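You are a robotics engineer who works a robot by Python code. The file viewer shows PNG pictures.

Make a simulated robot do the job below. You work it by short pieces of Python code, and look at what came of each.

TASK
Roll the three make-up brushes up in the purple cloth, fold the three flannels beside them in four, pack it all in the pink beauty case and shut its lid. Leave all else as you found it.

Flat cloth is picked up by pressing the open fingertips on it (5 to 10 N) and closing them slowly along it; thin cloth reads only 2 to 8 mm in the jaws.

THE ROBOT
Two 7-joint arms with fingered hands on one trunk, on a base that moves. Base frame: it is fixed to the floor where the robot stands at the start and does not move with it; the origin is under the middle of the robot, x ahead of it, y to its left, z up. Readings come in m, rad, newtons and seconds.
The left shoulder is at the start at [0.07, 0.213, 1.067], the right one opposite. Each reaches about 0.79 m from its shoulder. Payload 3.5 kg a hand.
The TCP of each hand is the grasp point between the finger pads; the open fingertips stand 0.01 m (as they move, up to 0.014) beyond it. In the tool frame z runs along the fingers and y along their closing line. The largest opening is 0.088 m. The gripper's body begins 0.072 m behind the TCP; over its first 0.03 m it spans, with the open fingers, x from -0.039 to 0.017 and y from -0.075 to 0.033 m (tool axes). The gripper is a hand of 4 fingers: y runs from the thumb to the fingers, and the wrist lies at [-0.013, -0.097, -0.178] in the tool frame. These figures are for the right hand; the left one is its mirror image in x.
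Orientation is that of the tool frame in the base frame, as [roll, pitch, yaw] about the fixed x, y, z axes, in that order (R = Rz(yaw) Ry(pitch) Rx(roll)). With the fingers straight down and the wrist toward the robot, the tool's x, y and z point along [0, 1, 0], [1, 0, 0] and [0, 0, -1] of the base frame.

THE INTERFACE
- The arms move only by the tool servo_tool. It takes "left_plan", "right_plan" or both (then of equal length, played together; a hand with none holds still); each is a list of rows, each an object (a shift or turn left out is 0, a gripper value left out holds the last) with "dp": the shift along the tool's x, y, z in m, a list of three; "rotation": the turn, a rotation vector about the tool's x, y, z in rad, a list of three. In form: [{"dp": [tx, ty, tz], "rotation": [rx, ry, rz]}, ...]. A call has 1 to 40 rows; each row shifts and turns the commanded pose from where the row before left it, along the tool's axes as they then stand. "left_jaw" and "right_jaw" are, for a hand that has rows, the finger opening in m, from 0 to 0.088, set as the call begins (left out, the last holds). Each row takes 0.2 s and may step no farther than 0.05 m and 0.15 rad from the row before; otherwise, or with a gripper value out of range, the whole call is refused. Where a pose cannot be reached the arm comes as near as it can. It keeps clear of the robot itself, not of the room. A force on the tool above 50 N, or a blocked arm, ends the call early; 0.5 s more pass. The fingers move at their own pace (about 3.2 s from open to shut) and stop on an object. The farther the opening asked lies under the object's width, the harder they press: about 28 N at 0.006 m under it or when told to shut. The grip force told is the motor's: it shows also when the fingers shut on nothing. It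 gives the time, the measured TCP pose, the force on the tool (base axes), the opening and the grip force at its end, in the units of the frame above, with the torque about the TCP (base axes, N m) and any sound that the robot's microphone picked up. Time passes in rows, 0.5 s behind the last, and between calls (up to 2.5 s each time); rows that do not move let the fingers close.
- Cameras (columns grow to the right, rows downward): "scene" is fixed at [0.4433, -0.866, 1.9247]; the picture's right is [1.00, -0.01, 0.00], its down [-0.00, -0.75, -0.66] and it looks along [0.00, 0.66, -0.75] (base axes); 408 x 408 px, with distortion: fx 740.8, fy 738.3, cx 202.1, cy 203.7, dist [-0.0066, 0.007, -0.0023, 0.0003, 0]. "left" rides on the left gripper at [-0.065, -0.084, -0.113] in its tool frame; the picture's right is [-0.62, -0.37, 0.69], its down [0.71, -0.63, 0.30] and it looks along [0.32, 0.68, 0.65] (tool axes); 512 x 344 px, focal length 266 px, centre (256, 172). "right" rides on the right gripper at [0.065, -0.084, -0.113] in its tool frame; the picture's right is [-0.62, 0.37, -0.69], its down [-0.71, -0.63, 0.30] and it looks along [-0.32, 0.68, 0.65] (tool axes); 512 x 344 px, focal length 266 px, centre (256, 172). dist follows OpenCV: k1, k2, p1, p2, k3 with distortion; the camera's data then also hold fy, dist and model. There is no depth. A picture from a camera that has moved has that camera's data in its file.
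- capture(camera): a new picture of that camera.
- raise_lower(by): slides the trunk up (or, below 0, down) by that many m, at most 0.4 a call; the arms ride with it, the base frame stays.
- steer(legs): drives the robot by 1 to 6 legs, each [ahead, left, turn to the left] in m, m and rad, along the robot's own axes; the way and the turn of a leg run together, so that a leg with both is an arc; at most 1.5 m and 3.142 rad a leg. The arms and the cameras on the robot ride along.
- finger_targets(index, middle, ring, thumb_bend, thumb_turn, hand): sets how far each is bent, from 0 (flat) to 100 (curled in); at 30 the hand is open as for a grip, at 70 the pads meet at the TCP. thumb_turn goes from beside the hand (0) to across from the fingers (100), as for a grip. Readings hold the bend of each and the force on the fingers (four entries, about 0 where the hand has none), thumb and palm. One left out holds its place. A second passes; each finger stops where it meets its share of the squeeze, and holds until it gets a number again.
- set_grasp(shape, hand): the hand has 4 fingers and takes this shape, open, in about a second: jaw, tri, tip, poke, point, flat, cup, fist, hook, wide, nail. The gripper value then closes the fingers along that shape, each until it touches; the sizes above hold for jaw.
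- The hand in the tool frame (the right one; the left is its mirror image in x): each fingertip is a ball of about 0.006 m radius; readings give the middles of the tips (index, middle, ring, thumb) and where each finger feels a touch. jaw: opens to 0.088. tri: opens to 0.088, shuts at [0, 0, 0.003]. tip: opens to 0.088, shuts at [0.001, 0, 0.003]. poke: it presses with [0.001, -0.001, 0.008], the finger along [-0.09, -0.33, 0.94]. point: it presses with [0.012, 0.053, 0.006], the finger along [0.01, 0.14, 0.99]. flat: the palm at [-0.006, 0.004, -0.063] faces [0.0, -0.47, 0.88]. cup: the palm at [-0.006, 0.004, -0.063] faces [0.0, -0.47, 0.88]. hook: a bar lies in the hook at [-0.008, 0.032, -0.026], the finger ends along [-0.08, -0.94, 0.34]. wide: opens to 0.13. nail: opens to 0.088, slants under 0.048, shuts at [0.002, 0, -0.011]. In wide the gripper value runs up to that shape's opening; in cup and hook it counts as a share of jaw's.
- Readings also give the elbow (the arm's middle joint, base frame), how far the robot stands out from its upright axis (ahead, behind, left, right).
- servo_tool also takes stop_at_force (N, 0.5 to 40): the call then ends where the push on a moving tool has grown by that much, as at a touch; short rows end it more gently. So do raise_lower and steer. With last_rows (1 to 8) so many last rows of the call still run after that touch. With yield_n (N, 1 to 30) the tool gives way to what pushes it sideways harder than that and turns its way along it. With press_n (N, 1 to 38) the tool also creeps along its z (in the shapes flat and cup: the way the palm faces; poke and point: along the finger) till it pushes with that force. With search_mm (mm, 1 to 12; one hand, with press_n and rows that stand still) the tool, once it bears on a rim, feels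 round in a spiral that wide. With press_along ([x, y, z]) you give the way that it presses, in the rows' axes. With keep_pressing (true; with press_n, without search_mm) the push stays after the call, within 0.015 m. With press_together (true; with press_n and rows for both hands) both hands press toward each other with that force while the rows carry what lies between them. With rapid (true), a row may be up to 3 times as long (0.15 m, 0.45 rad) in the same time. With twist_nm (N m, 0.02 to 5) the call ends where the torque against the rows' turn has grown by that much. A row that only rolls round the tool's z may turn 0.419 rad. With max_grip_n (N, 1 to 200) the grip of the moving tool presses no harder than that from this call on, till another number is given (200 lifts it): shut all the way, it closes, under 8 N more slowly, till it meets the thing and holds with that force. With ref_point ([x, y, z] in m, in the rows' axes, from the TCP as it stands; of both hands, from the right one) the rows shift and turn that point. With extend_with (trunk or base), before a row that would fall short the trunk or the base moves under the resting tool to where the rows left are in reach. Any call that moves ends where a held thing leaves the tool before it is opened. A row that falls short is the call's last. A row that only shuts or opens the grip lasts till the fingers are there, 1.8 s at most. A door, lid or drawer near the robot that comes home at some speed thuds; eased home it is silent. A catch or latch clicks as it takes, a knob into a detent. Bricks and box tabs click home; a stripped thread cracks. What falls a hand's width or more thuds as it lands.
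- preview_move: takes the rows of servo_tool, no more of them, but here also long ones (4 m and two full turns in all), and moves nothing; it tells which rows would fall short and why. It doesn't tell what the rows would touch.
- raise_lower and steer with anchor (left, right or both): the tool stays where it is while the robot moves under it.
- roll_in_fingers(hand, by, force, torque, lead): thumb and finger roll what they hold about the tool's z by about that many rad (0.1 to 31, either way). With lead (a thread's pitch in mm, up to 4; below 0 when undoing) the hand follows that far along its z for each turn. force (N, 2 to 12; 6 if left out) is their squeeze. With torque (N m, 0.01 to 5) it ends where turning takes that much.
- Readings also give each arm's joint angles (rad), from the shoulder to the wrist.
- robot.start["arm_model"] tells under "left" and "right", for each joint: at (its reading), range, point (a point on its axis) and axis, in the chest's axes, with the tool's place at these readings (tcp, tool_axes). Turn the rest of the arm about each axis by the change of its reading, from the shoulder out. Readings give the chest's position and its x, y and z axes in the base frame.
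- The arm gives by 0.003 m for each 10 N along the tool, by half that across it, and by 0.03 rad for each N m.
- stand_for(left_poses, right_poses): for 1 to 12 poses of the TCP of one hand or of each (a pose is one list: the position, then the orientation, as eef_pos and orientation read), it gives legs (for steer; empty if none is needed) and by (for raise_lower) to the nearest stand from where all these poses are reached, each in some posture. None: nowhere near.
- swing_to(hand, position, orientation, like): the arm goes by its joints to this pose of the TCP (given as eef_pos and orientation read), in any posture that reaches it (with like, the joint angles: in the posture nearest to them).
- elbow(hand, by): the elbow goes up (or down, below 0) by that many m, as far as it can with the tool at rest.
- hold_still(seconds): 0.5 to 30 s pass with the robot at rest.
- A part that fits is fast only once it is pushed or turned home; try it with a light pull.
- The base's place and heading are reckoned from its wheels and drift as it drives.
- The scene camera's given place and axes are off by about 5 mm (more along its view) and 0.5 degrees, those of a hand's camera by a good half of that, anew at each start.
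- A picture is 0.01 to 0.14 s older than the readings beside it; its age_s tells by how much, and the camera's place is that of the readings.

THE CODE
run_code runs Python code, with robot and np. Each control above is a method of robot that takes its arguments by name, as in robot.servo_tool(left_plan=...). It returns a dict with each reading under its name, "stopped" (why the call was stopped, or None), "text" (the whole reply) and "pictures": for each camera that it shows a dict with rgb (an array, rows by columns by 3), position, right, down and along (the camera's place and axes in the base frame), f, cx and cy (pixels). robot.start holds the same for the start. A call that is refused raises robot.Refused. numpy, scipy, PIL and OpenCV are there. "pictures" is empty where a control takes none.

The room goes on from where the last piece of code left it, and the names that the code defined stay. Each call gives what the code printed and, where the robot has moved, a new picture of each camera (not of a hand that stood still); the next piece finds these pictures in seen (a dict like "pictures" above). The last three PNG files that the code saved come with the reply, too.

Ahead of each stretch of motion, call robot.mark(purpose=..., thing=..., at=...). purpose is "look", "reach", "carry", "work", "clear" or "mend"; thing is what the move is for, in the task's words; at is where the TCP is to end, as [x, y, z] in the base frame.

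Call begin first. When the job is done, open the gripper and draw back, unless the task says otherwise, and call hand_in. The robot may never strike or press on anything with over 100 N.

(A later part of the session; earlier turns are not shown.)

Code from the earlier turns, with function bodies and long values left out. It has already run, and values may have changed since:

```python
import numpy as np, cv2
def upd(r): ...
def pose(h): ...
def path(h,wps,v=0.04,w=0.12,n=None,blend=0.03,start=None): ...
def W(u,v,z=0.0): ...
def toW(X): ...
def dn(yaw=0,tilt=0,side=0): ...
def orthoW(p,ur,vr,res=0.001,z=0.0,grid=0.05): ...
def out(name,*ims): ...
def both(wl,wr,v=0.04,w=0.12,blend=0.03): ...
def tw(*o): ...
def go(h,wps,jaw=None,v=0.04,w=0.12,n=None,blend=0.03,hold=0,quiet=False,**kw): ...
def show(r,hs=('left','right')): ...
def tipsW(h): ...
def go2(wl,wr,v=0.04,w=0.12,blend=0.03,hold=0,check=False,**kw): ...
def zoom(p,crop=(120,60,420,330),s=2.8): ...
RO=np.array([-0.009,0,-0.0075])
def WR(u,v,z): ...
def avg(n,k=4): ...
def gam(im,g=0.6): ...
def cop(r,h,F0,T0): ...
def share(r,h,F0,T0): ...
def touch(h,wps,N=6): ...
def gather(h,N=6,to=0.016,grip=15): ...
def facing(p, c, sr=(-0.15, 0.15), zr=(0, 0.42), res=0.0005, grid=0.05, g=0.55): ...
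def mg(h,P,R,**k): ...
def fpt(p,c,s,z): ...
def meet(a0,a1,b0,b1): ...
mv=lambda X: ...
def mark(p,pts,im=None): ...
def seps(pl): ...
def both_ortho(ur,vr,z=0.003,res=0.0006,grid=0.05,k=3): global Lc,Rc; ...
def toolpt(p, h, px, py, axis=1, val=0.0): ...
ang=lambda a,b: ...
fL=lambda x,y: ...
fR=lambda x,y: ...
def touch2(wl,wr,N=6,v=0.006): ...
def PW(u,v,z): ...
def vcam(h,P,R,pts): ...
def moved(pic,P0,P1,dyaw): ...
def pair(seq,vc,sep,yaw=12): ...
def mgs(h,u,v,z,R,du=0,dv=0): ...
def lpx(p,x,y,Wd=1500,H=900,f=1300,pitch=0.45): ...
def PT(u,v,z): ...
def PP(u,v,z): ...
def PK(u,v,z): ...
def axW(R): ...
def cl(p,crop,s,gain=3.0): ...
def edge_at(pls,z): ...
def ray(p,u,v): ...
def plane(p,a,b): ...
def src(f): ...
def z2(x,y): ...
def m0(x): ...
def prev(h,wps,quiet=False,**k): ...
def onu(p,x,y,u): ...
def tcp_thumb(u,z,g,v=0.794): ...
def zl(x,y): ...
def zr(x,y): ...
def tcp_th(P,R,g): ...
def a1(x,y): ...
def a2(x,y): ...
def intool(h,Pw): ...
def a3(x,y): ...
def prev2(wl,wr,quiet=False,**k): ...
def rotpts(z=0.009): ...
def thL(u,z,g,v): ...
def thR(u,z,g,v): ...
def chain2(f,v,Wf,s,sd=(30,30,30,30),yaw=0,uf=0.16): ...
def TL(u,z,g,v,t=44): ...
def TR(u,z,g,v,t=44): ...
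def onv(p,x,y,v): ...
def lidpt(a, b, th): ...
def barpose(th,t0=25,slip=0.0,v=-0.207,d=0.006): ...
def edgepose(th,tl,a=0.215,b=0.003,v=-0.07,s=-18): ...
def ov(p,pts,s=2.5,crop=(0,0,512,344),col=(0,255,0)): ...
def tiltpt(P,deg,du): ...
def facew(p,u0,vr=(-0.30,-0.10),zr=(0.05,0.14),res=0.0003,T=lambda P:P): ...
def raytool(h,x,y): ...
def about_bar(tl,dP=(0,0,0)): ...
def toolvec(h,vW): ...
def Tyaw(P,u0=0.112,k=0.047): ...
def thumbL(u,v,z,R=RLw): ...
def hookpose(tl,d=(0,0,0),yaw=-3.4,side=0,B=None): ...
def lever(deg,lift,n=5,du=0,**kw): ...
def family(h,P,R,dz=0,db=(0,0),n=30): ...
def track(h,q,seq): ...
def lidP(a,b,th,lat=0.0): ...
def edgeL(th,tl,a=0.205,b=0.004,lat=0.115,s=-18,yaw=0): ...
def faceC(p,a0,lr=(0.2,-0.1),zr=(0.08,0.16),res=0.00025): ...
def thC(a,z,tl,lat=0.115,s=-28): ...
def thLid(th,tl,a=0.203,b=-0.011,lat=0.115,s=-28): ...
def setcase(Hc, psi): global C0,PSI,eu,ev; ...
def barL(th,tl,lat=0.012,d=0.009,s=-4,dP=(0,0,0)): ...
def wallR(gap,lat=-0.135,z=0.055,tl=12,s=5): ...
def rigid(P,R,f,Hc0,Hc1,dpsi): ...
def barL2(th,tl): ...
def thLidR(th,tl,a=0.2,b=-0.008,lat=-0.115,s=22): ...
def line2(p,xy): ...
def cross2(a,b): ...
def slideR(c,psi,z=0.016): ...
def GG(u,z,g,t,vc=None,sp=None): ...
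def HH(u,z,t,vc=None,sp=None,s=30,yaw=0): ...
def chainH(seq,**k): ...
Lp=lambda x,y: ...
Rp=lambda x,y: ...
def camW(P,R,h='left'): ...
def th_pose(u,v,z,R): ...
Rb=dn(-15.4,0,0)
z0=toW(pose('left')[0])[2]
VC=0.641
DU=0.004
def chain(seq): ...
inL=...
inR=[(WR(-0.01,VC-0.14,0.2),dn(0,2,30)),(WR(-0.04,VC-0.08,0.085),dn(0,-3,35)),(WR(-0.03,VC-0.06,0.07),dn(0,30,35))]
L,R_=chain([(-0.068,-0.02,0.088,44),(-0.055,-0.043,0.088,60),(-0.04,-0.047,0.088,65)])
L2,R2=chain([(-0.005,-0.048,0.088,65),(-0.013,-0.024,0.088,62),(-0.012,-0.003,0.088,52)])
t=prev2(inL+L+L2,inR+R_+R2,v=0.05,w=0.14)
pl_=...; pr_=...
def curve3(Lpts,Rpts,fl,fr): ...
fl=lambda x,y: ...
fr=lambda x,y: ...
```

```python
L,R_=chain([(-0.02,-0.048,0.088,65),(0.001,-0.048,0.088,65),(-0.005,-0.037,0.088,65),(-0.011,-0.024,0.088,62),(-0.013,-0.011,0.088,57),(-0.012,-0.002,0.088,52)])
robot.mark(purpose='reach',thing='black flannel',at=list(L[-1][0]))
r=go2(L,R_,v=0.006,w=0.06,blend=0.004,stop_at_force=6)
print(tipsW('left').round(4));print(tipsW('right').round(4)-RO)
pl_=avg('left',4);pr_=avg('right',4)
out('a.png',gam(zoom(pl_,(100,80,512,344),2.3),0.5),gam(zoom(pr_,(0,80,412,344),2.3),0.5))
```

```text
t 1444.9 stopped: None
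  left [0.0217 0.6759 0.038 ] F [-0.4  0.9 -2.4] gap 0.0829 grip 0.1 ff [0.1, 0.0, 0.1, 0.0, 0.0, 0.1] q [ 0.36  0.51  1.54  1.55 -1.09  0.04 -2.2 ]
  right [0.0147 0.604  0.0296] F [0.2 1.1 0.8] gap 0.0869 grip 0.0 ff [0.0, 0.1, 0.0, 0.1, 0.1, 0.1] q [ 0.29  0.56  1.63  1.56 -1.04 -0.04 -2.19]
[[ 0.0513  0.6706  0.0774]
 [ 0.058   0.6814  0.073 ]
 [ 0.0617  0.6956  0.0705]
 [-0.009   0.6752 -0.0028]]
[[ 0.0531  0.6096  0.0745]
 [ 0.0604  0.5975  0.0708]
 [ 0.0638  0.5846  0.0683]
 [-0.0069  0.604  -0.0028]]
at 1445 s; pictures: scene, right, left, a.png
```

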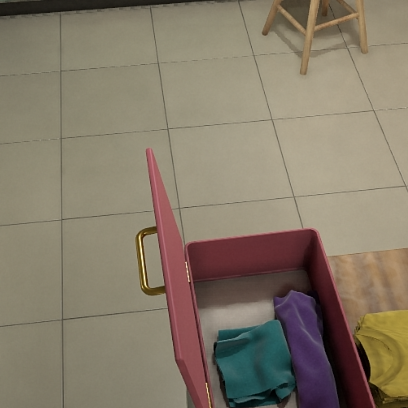

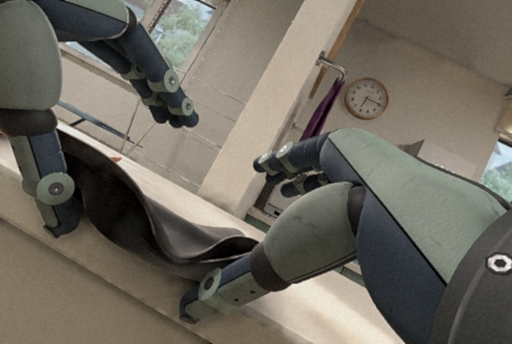

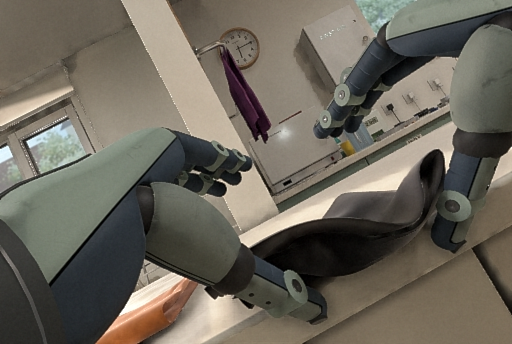

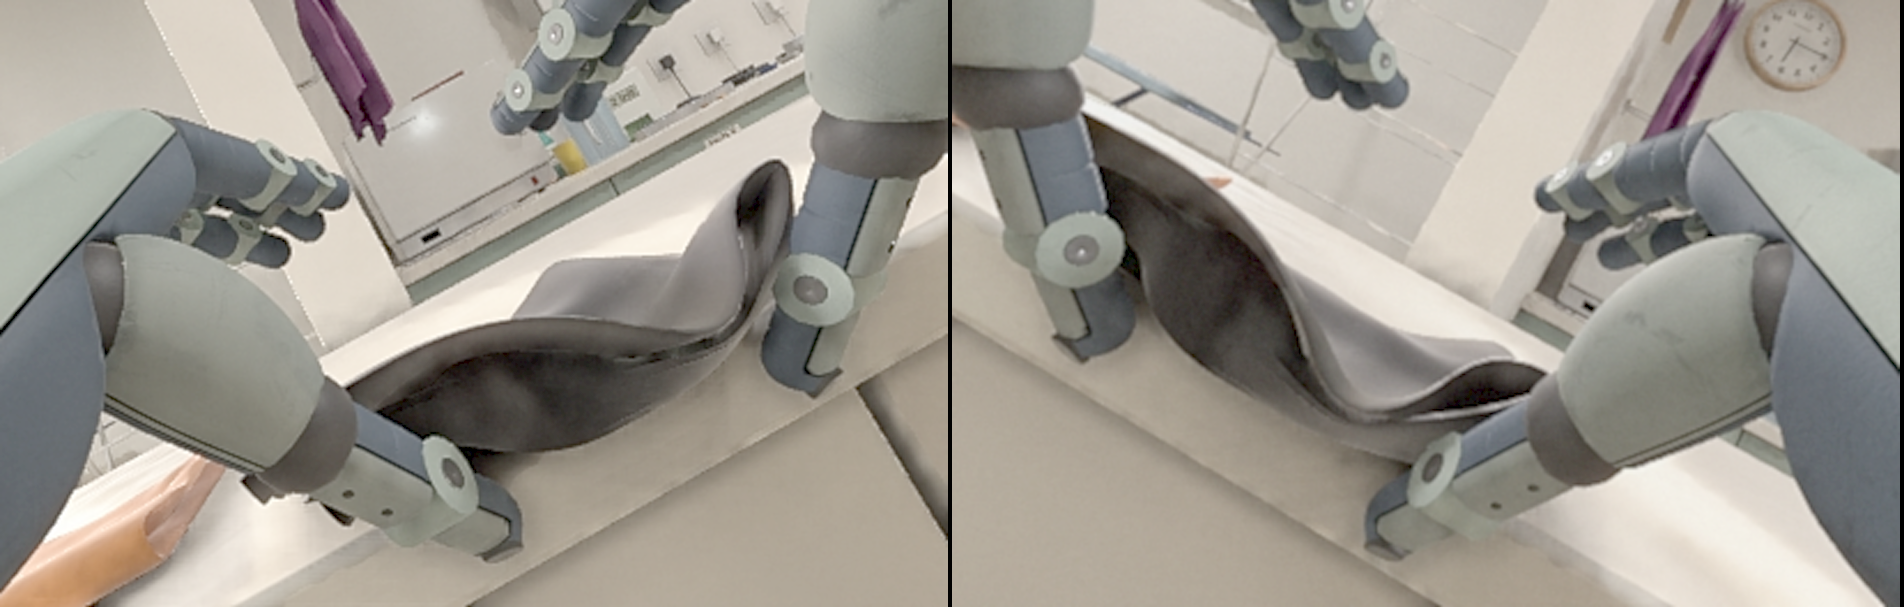

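```python
pl_=avg('left',8);pr_=avg('right',8)
out('a.png',gam(zoom(pl_,(220,130,460,330),4),0.4),gam(zoom(pr_,(40,110,280,310),4),0.4))
fl=lambda x,y:(pl_,100+(x+0.5)/2.3-0.5,80+(y+0.5)/2.3-0.5)
fr=lambda x,y:(pr_,(x-952+0.5)/2.3-0.5,80+(y+0.5)/2.3-0.5)
print('top edge');curve3([(380,365),(450,330),(520,318),(600,322),(670,333),(730,320),(750,270),(770,165)],np.array([(1090,115),(1160,150),(1230,210),(1280,280),(1305,345),(1340,400),(1370,415),(1430,390),(1490,362),(1545,375)],float),fl,fr)
print('bottom outline');curve3([(480,450),(540,452),(600,438),(660,400)],np.array([(1140,265),(1148,310),(1190,365),(1260,412),(1340,445),(1410,462)],float),fl,fr)
```

```text
top edge
(380, 365) [1234.  215.] [0.0313 0.6831 0.0278] [0.0, 0.0]
(450, 330) [1239.  223.] [-0.0009  0.6653  0.0318] [0.0, 0.0]
(520, 318) [1270.  266.] [-0.0075  0.6522  0.0282] [0.0, 0.0]
(600, 322) [1299.  330.] [-0.0111  0.6394  0.0208] [0.0, 0.0]
(670, 333) [1340.  400.] [-0.007   0.6267  0.0114] [0.0002, 0.0002]
(730, 320) [1340.  400.] [-0.0244  0.6234  0.0155] [0.0017, 0.0017]
(750, 270) [1327.  380.] [-0.0386  0.6235  0.0236] [0.0, 0.0]
(770, 165) [1258.  249.] [-0.0656  0.6307  0.0403] [0.0, 0.0]
bottom outline
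(480, 450) [1148.  309.] [-0.0033  0.6718  0.008 ] [0.0, 0.0]
(540, 452) [1197.  370.] [ 0.0054  0.66   -0.0014] [0.0, 0.0]
(600, 438) [1255.  408.] [ 0.0096  0.6461 -0.0055] [0.0011, 0.0011]
(660, 400) [1258.  411.] [-0.0144  0.6378  0.0045] [0.0007, 0.0007]
at 1445 s; pictures: a.png
```

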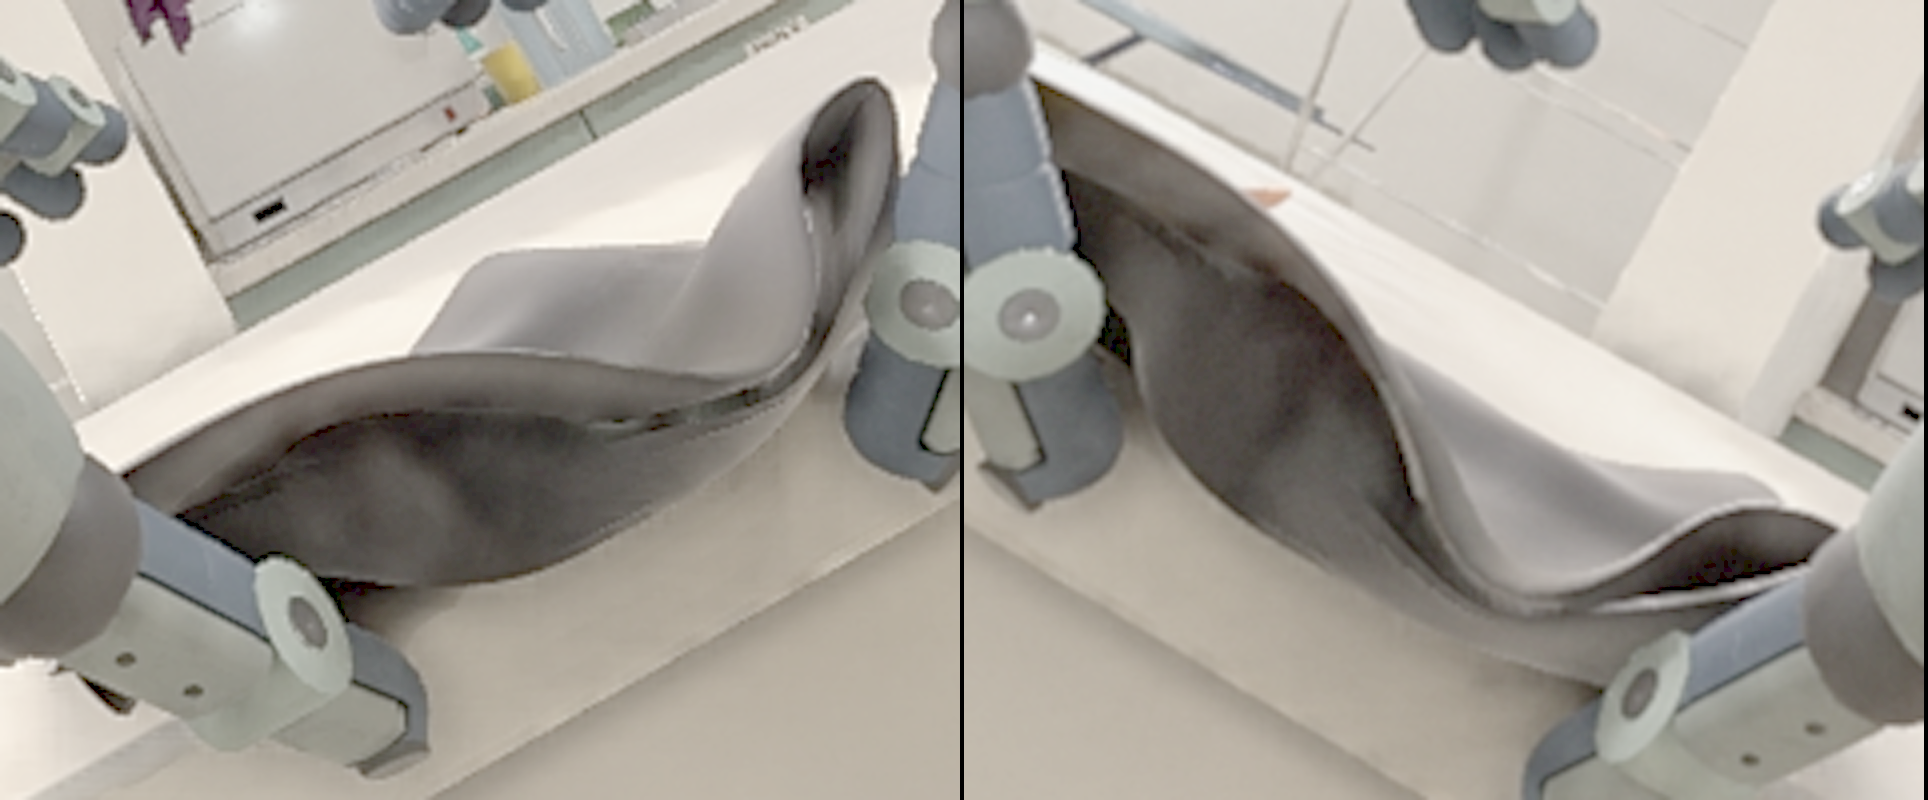

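```python
L,_=chain([(-0.017,-0.013,0.088,57),(-0.017,-0.028,0.088,62),(-0.012,-0.046,0.088,65),(-0.004,-0.057,0.088,66),(0.002,-0.057,0.088,66)])
t=prev('left',L,v=0.008,quiet=True);print(t)
if 'every row' in t:
    robot.mark(purpose='mend',thing='black flannel',at=list(L[-1][0]))
    r=go('left',L,v=0.006,w=0.06,blend=0.004,stop_at_force=4)
    print(tipsW('left').round(4))
    pl_=avg('left',4);pr_=avg('right',4)
    out('a.png',gam(zoom(pl_,(100,80,512,344),2.3),0.45),gam(zoom(pr_,(0,80,412,344),2.3),0.45))
```

```text
every row is in reach
t 1447.9 stopped: None
  left [ 0.0279  0.6768 -0.0119] F [-0.3  0.9 -2.7] gap 0.0829 grip 0.0 ff [0.0, 0.0, 0.0, 0.0, 0.1, 0.0] q [ 0.23  0.18  1.74  0.82 -1.23 -0.48 -1.96]
[[ 0.0473  0.6718  0.0335]
 [ 0.0548  0.6826  0.0307]
 [ 0.059   0.6968  0.0291]
 [ 0.0077  0.6759 -0.0588]]
at 1448 s; pictures: scene, left, a.png
```

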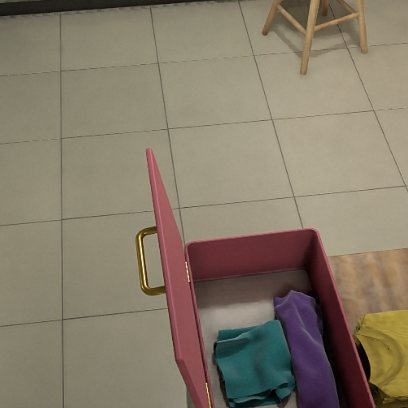

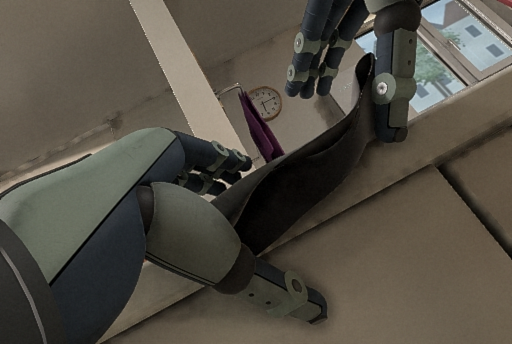

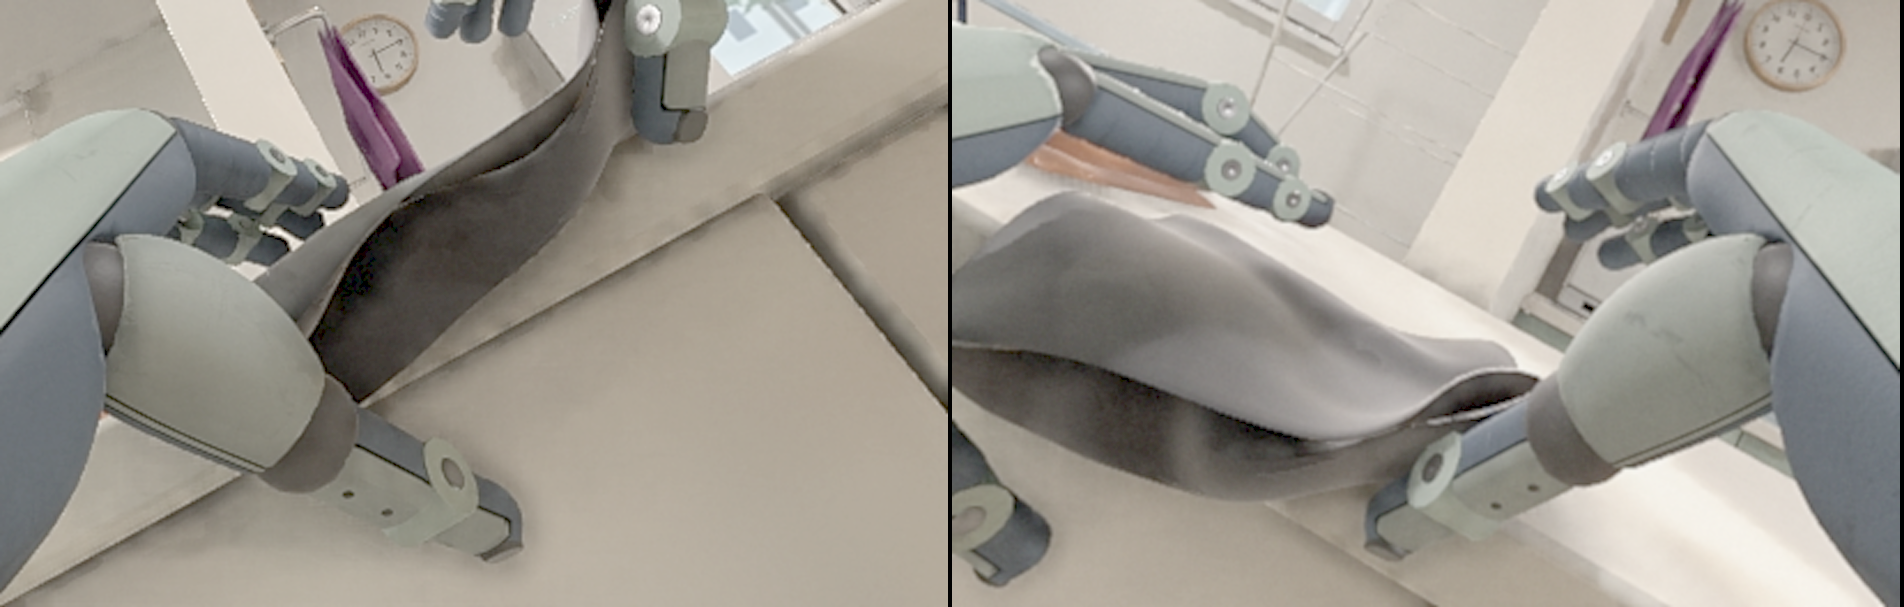

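```python
print('bottom edge');curve3([(367,399),(400,368),(440,331),(480,295),(520,258),(555,225)],np.array([(952,395),(1000,422),(1050,445),(1100,465),(1150,482),(1200,494),(1240,498),(1310,492),(1380,482)],float),fl,fr)
print('top edge');curve3([(320,330),(350,260),(400,205),(450,190),(520,160)],np.array([(952,345),(1030,350),(1100,370),(1180,400),(1250,425),(1320,442),(1400,425)],float),fl,fr)
# the thumb's hinge disc, for its place relative to the tip
print('DIP',tw(fl(450,473),fr(978,517)), tipsW('left')[3])
```

```text
bottom edge
(367, 399) [1009.  426.] [ 0.0022  0.688  -0.0283] [0.0, 0.0]
(400, 368) [1040.  440.] [-0.0003  0.6792 -0.0262] [0.0, 0.0]
(440, 331) [1079.  457.] [-0.0028  0.6688 -0.0237] [0.0, 0.0]
(480, 295) [1123.  473.] [-0.0044  0.6585 -0.0214] [0.0, 0.0]
(520, 258) [1173.  488.] [-0.005   0.648  -0.0188] [0.0, 0.0]
(555, 225) [1227.  497.] [-0.0037  0.638  -0.016 ] [0.0, 0.0]
top edge
(320, 330) [1035.  352.] [ 0.0005  0.6903 -0.0117] [0.0, 0.0]
(350, 260) [1055.  357.] [-0.0119  0.6781 -0.0048] [0.0, 0.0]
(400, 205) [1110.  374.] [-0.0158  0.6649 -0.0008] [0.0001, 0.0001]
(450, 190) [1176.  398.] [-0.0106  0.654  -0.0013] [0.0, 0.0]
(520, 160) [1270.  430.] [-0.0043  0.6368 -0.0006] [0.0, 0.0]
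DIP (array([-0.0001,  0.6811, -0.0463]), [0.0017, 0.0017]) [ 0.0077  0.6759 -0.0588]
at 1448 s; pictures: none, as the robot has not moved
```

```python
L,_=chain([(u-DU,z,0.088,t) for u,z,t in [(0.007,-0.047,66),(0.0,-0.041,66),(-0.007,-0.031,65),(-0.011,-0.02,63),(-0.011,-0.011,60)]])
r=go('left',L,v=0.005,w=0.06,blend=0.003,stop_at_force=4)
print(tipsW('left').round(4))
pl_=avg('left',4);pr_=avg('right',4)
out('a.png',gam(zoom(pl_,(100,80,512,344),2.3),0.45),gam(zoom(pr_,(0,80,412,344),2.3),0.45))
```

```text
t 1450.7 stopped: None
  left [0.0134 0.6771 0.0328] F [-0.4  0.9 -2.7] gap 0.0829 grip 0.1 ff [0.1, 0.0, 0.0, 0.0, 0.0, 0.0] q [ 0.3   0.44  1.56  1.39 -1.19 -0.15 -2.2 ]
[[ 0.037   0.6717  0.0761]
 [ 0.0442  0.6825  0.0727]
 [ 0.0482  0.6968  0.0708]
 [-0.0111  0.6765 -0.012 ]]
at 1451 s; pictures: scene, left, a.png
```

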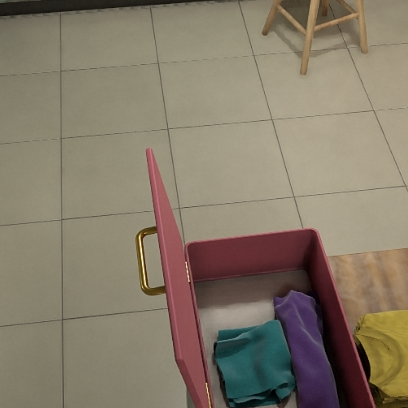

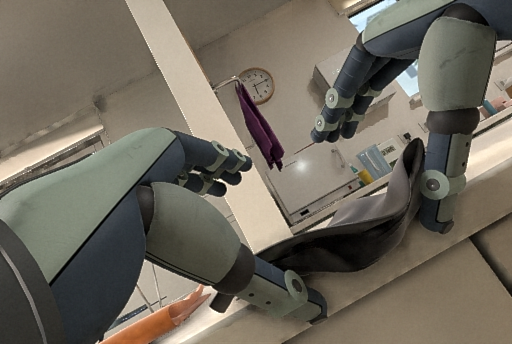

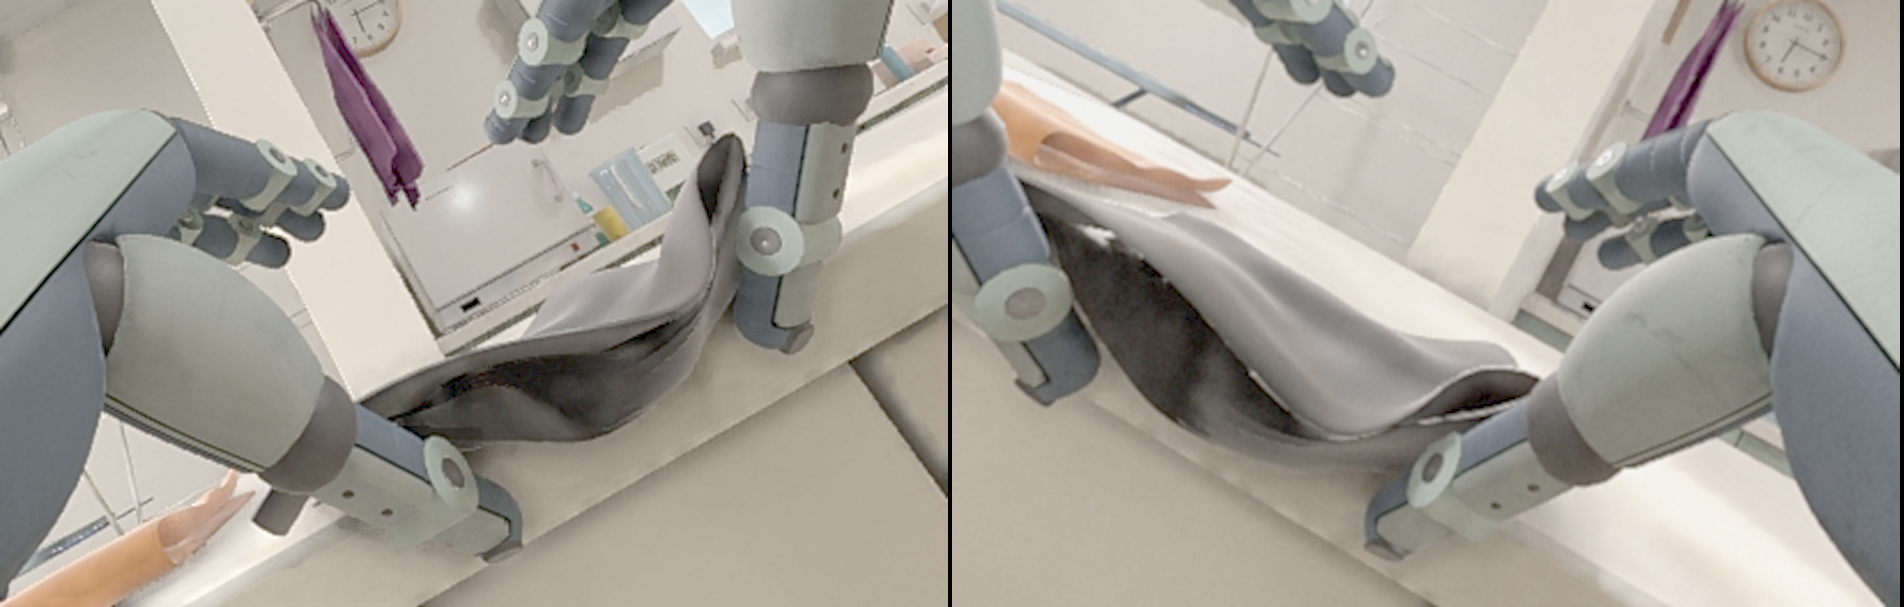

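```python
L,R_=chain([(-0.0125,-0.001,0.035,50)])
robot.mark(purpose='reach',thing='black flannel',at=list(L[-1][0]))
pl=dict(left_plan=path('left',L,n=9),right_plan=path('right',R_,n=9))
r=upd(robot.servo_tool(**pl,left_jaw=0.035,right_jaw=0.035));show(r)
print(tipsW('left').round(4));print(tipsW('right').round(4)-RO)
pl_=avg('left',4);pr_=avg('right',4)
out('a.png',gam(zoom(pl_,(100,80,512,344),2.3),0.45),gam(zoom(pr_,(0,80,412,344),2.3),0.45))
```

```text
t 1452.7 stopped: None
  left [0.007  0.6777 0.017 ] F [-0.1  0.7 -2.5] gap 0.0346 grip 0.0 ff [0.0, 0.0, 0.1, 0.0, 0.1, 0.0] q [ 0.32  0.5   1.54  1.52 -1.1   0.02 -2.18]
  right [-0.0023  0.6051  0.0097] F [0.3 1.  1.2] gap 0.0348 grip 0.1 ff [0.0, 0.1, 0.0, 0.1, 0.1, 0.0] q [ 0.25  0.54  1.61  1.52 -1.07 -0.05 -2.18]
[[ 0.0218  0.6715  0.035 ]
 [ 0.0273  0.6836  0.03  ]
 [ 0.0316  0.6967  0.0291]
 [-0.0068  0.677  -0.0029]]
[[ 0.0236  0.6116  0.0349]
 [ 0.0272  0.5987  0.0313]
 [ 0.031   0.5847  0.0288]
 [-0.0077  0.6058 -0.0029]]
at 1453 s; pictures: scene, right, left, a.png
```

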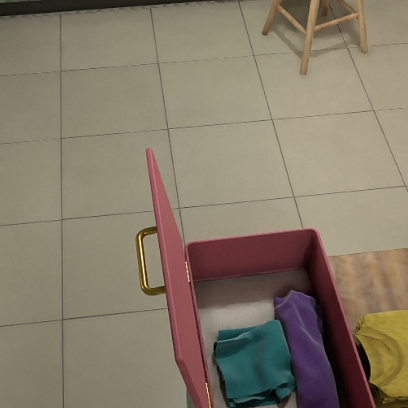

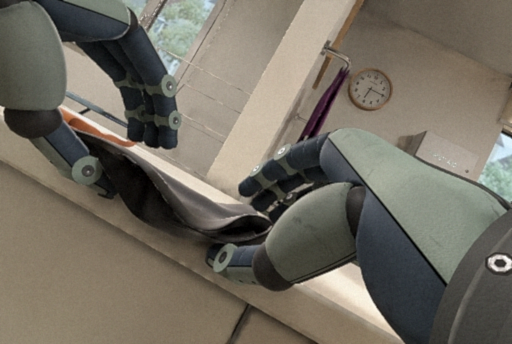

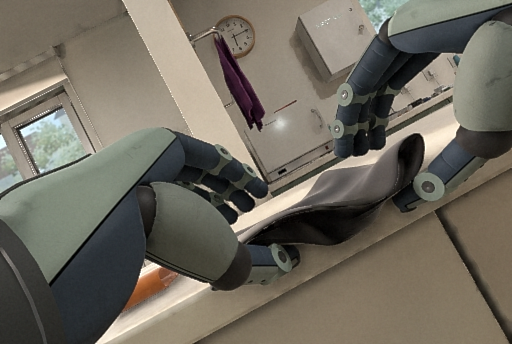

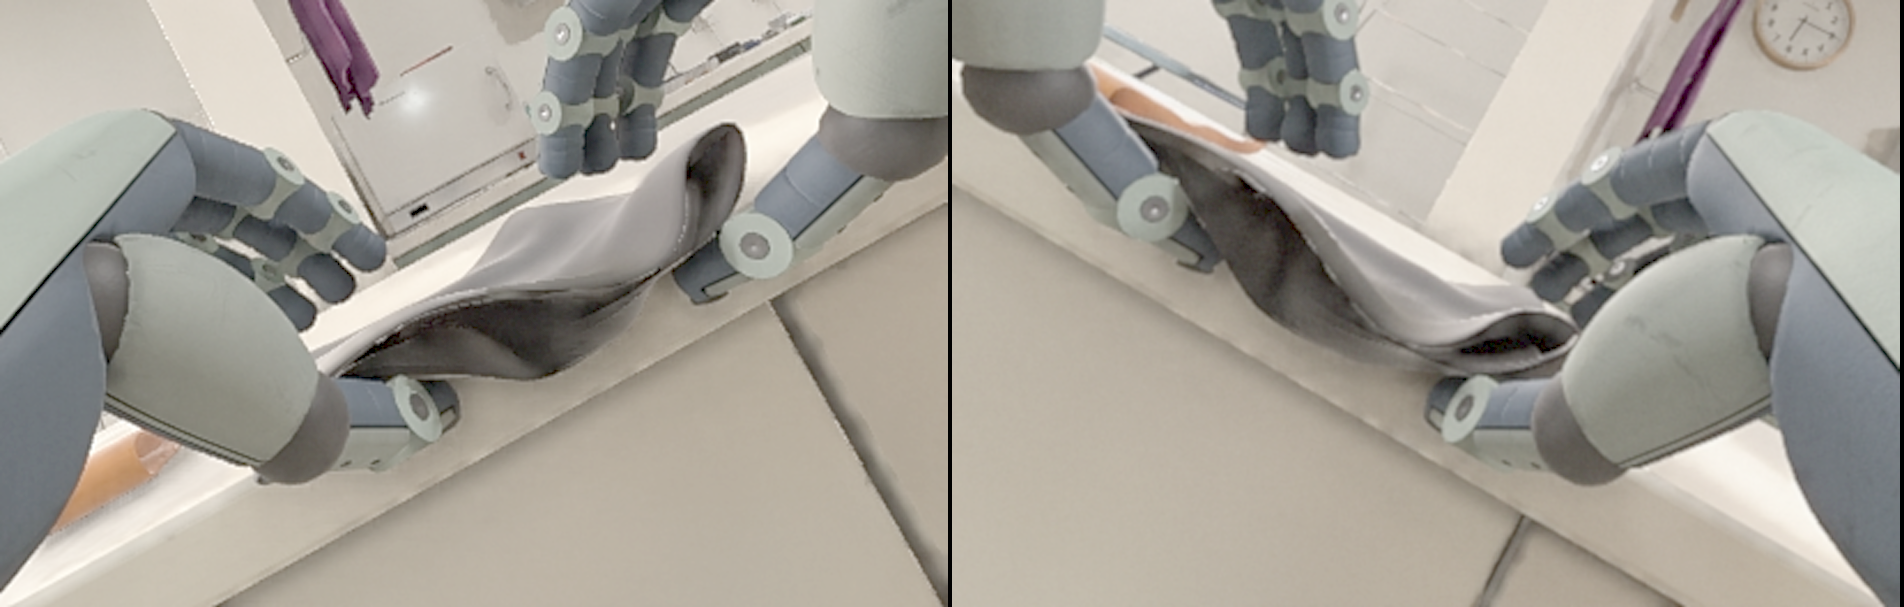

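```python
pl_=avg('left',8);pr_=avg('right',8)
out('a.png',gam(zoom(pl_,(220,120,460,300),4),0.4),gam(zoom(pr_,(50,110,290,290),4),0.4))
print('ring upper');curve3([(688,200),(690,160),(705,133),(725,124)],np.array([(1400,335),(1440,345),(1480,325),(1520,311),(1560,318),(1578,340)],float),fl,fr)
print('ring lower');curve3([(745,160),(735,205),(700,240),(660,272)],np.array([(1578,340),(1560,358),(1500,364),(1440,360),(1390,340)],float),fl,fr)
print('top left');curve3([(345,368),(380,340),(420,315),(480,296),(540,288)],np.array([(1115,112),(1160,130),(1210,160),(1250,180),(1300,225),(1345,285),(1390,340)],float),fl,fr)
print('bottom left');curve3([(400,375),(450,377),(490,378),(530,378)],np.array([(1150,160),(1185,195),(1215,240),(1240,280),(1275,318),(1310,340)],float),fl,fr)
```

```text
ring upper
(688, 200) [1452.  339.] [-0.0271  0.6137  0.0138] [0.0, 0.0]
(690, 160) [1492.  321.] [-0.0257  0.6085  0.0204] [0.0, 0.0]
(705, 133) [1514.  313.] [-0.0296  0.6054  0.0241] [0.0, 0.0]
(725, 124) [1512.  314.] [-0.0367  0.6056  0.0245] [0.0, 0.0]
ring lower
(745, 160) [1514.  363.] [-0.0294  0.601   0.0158] [0.0, 0.0]
(735, 205) [1412.  349.] [-0.0462  0.6174  0.0129] [0.0, 0.0]
(700, 240) [1395.  342.] [-0.0384  0.6216  0.0097] [0.001, 0.001]
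(660, 272) [1391.  341.] [-0.0243  0.6247  0.0053] [0.0019, 0.0019]
top left
(345, 368) [1314.  243.] [ 0.1396  0.7047 -0.0091] [0.0, 0.0]
(380, 340) [1303.  230.] [0.0605 0.6827 0.0059] [0.0, 0.0]
(420, 315) [1300.  225.] [0.0201 0.669  0.0125] [0.0, 0.0]
(480, 296) [1317.  248.] [0.0008 0.6551 0.0123] [0.0, 0.0]
(540, 288) [1350.  291.] [-0.0028  0.6422  0.0078] [0.0, 0.0]
bottom left
(400, 375) [1203.  222.] [-0.0034  0.681   0.0057] [0.0, 0.0]
(450, 377) [1231.  266.] [-0.0011  0.6708 -0.0007] [0.0, 0.0]
(490, 378) [1263.  305.] [ 0.0059  0.6618 -0.0073] [0.0, 0.0]
(530, 378) [1301.  334.] [ 0.0125  0.652  -0.0125] [0.0014, 0.0014]
at 1453 s; pictures: a.png
```

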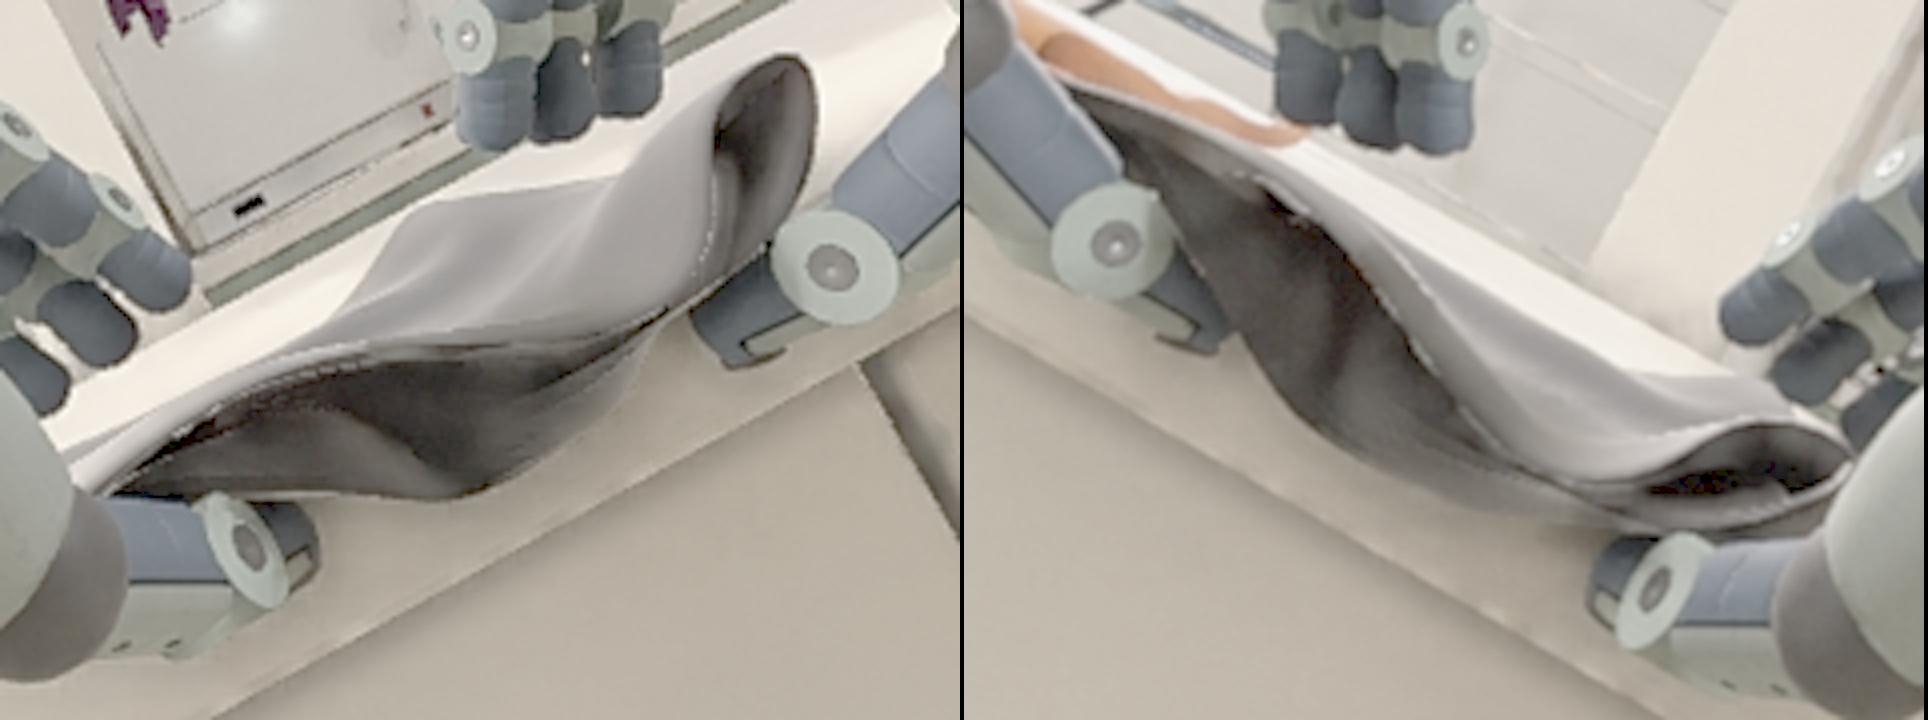

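```python
wl=[TL(-0.03,0.001,0.035,0.677,50),TL(-0.06,0.003,0.035,0.68,47),(W(-0.045,0.70,0.07),dn(0,28,-35)),(W(-0.035,0.70,0.095),dn(0,-2,-33)),(W(0.015,0.665,0.10),dn(3,0,-12)),(W(0.043,0.645,0.085),dn(3,0,0))]
wr=[TR(-0.03,-0.008,0.05,0.602,50),TR(-0.06,-0.015,0.075,0.585,47),TR(-0.075,-0.02,0.088,0.54,44),TR(-0.078,-0.02,0.088,0.525,44)]
t=prev2(wl,wr,v=0.03,w=0.12,blend=0.015)
print(seps(both(wl,wr,v=0.03,w=0.12,blend=0.015)))
def pr(u,v,yaw,z=0.011): return (W(u,v,z),dn(yaw,0,0))
print(prev('left',wl+[pr(0.043,0.642,3),pr(0.065,0.636,-30),pr(0.06,0.633,-62),pr(0.03,0.635,-87)],v=0.05,w=0.14,quiet=True))
```

```text
every row is in reach
[0.073 0.08  0.092 0.102 0.116 0.127 0.134 0.142 0.15  0.159 0.159 0.159 0.161 0.162 0.162 0.163]
every row is in reach
at 1453 s; pictures: scene
```

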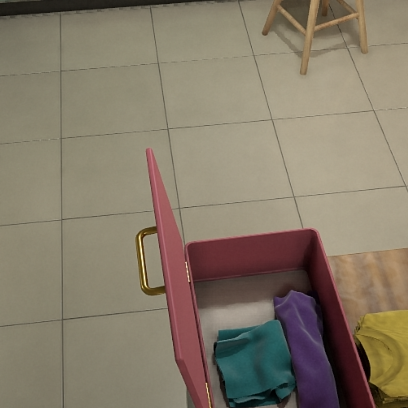

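```python
robot.mark(purpose='mend',thing='black flannel',at=list(wl[-1][0]))
r=go2(wl[:2],wr[:3],v=0.015,w=0.08,blend=0.01,right_jaw=0.088)
r=go2(wl[2:],wr[3:],v=0.035,w=0.12,blend=0.02,left_jaw=0.0,max_grip_n=11)
pl_=avg('left',6);pr_=avg('right',6)
out('a.png',gam(orthoW(pl_,(-0.06,0.2),(0.53,0.8),0.0003,0.012),0.45),gam(zoom(pr_,(0,60,340,344),2.8),0.45))
```

```text
t 1454.7 stopped: None
  left [-0.0448  0.6797  0.0198] F [-0.5  0.8 -2.5] gap 0.0348 grip 0.2 ff [0.1, 0.0, 0.1, 0.0, 0.0, 0.0] q [ 0.24  0.56  1.49  1.68 -1.16  0.04 -2.29]
  right [-0.0484  0.5403  0.0076] F [0.8 1.2 1.2] gap 0.0869 grip 0.1 ff [0.1, 0.0, 0.0, 0.1, 0.0, 0.0] q [ 0.18  0.78  1.58  1.73 -1.07 -0.04 -2.13]
t 1457.9 stopped: None
  left [0.0437 0.6449 0.0853] F [-1.1  0.1 -1.7] gap 0.0 grip 2.8 ff [0.1, 0.1, 0.1, 0.0, 0.0, 0.0] q [1.38 0.12 1.44 1.66 1.46 0.85 0.04]
  right [-0.0507  0.5247  0.0069] F [0.3 1.3 1.5] gap 0.0869 grip 0.0 ff [0.0, 0.1, 0.0, 0.1, 0.0, 0.0] q [ 0.18  0.82  1.57  1.73 -1.08 -0.06 -2.1 ]
at 1458 s; pictures: scene, right, left, a.png
```

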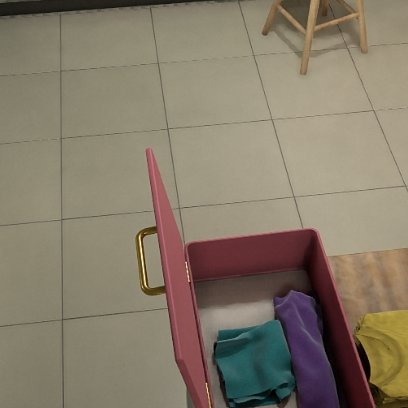

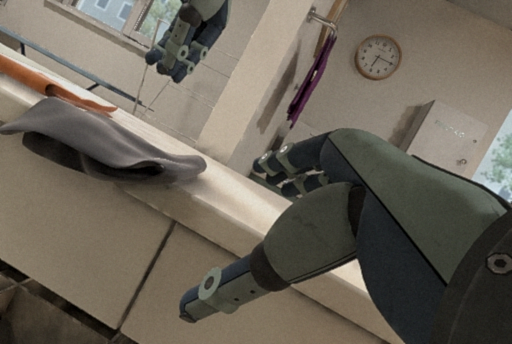

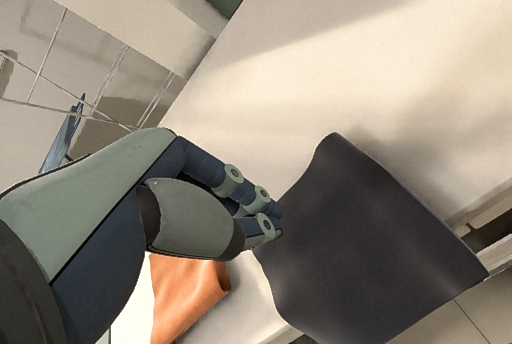

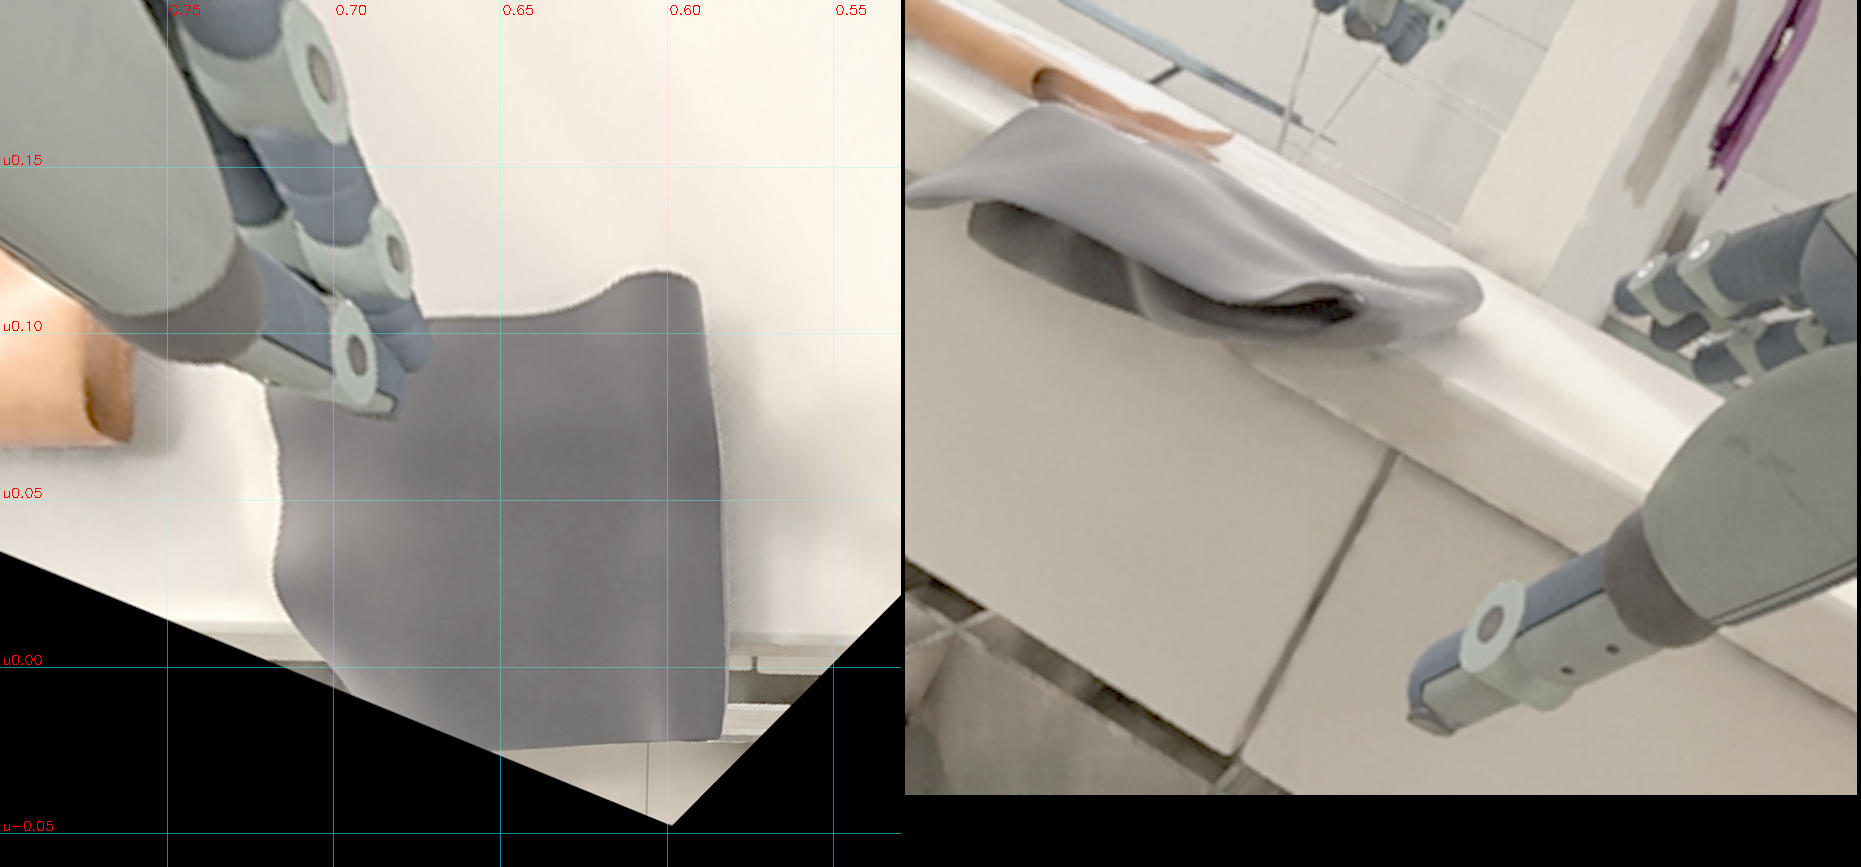

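```python
def pc(u,v,yaw,z):
    R=dn(yaw,0,0);return (W(u,v,z)-R.apply([0.007,0,0]),R)
r=go('left',[pc(0.043,0.636,5,0.05),pc(0.043,0.636,5,0.028)],v=0.02,blend=0.01,quiet=True)
r=go('left',[pc(0.043,0.636,5,0.004)],v=0.005,stop_at_force=2.0)
z0=toW(pose('left')[0])[2]
wp=[pc(0.06,0.634,-5,z0),pc(0.072,0.633,-22,z0),pc(0.074,0.633,-42,z0)]
robot.mark(purpose='mend',thing='black flannel',at=list(pc(0.029,0.64,-88,z0)[0]))
r=go('left',wp,v=0.007,w=0.06,blend=0.005,press_n=3)
pl_=avg('left',6);pr_=avg('right',6)
out('a.png',gam(orthoW(pl_,(-0.06,0.2),(0.51,0.78),0.0003,0.012),0.45),gam(zoom(pr_,(0,60,340,344),2.8),0.45))
```

```text
t 1461.6 stopped: stopped in row 6 (left hand): the force on the tool changed by as much as was asked; the commanded pose now lies on the row's line, as far along as the tool got
  left [0.0439 0.6298 0.0115] F [-0.9  0.2 -1.5] gap 0.0 grip 10.9 ff [0.1, 0.0, 0.0, 0.0, 0.0, 0.0] q [ 1.37 -0.01  1.13  1.48  1.13  0.81  0.02]
t 1465.4 stopped: None
  left [0.0688 0.6267 0.0104] F [-1.9  0.4  4.7] gap 0.0 grip 11.0 ff [0.0, 0.0, 0.1, 0.0, 0.0, 0.0] q [ 1.58  0.12  0.74  1.52  0.23  0.36 -0.97]
at 1466 s; pictures: scene, left, a.png
```

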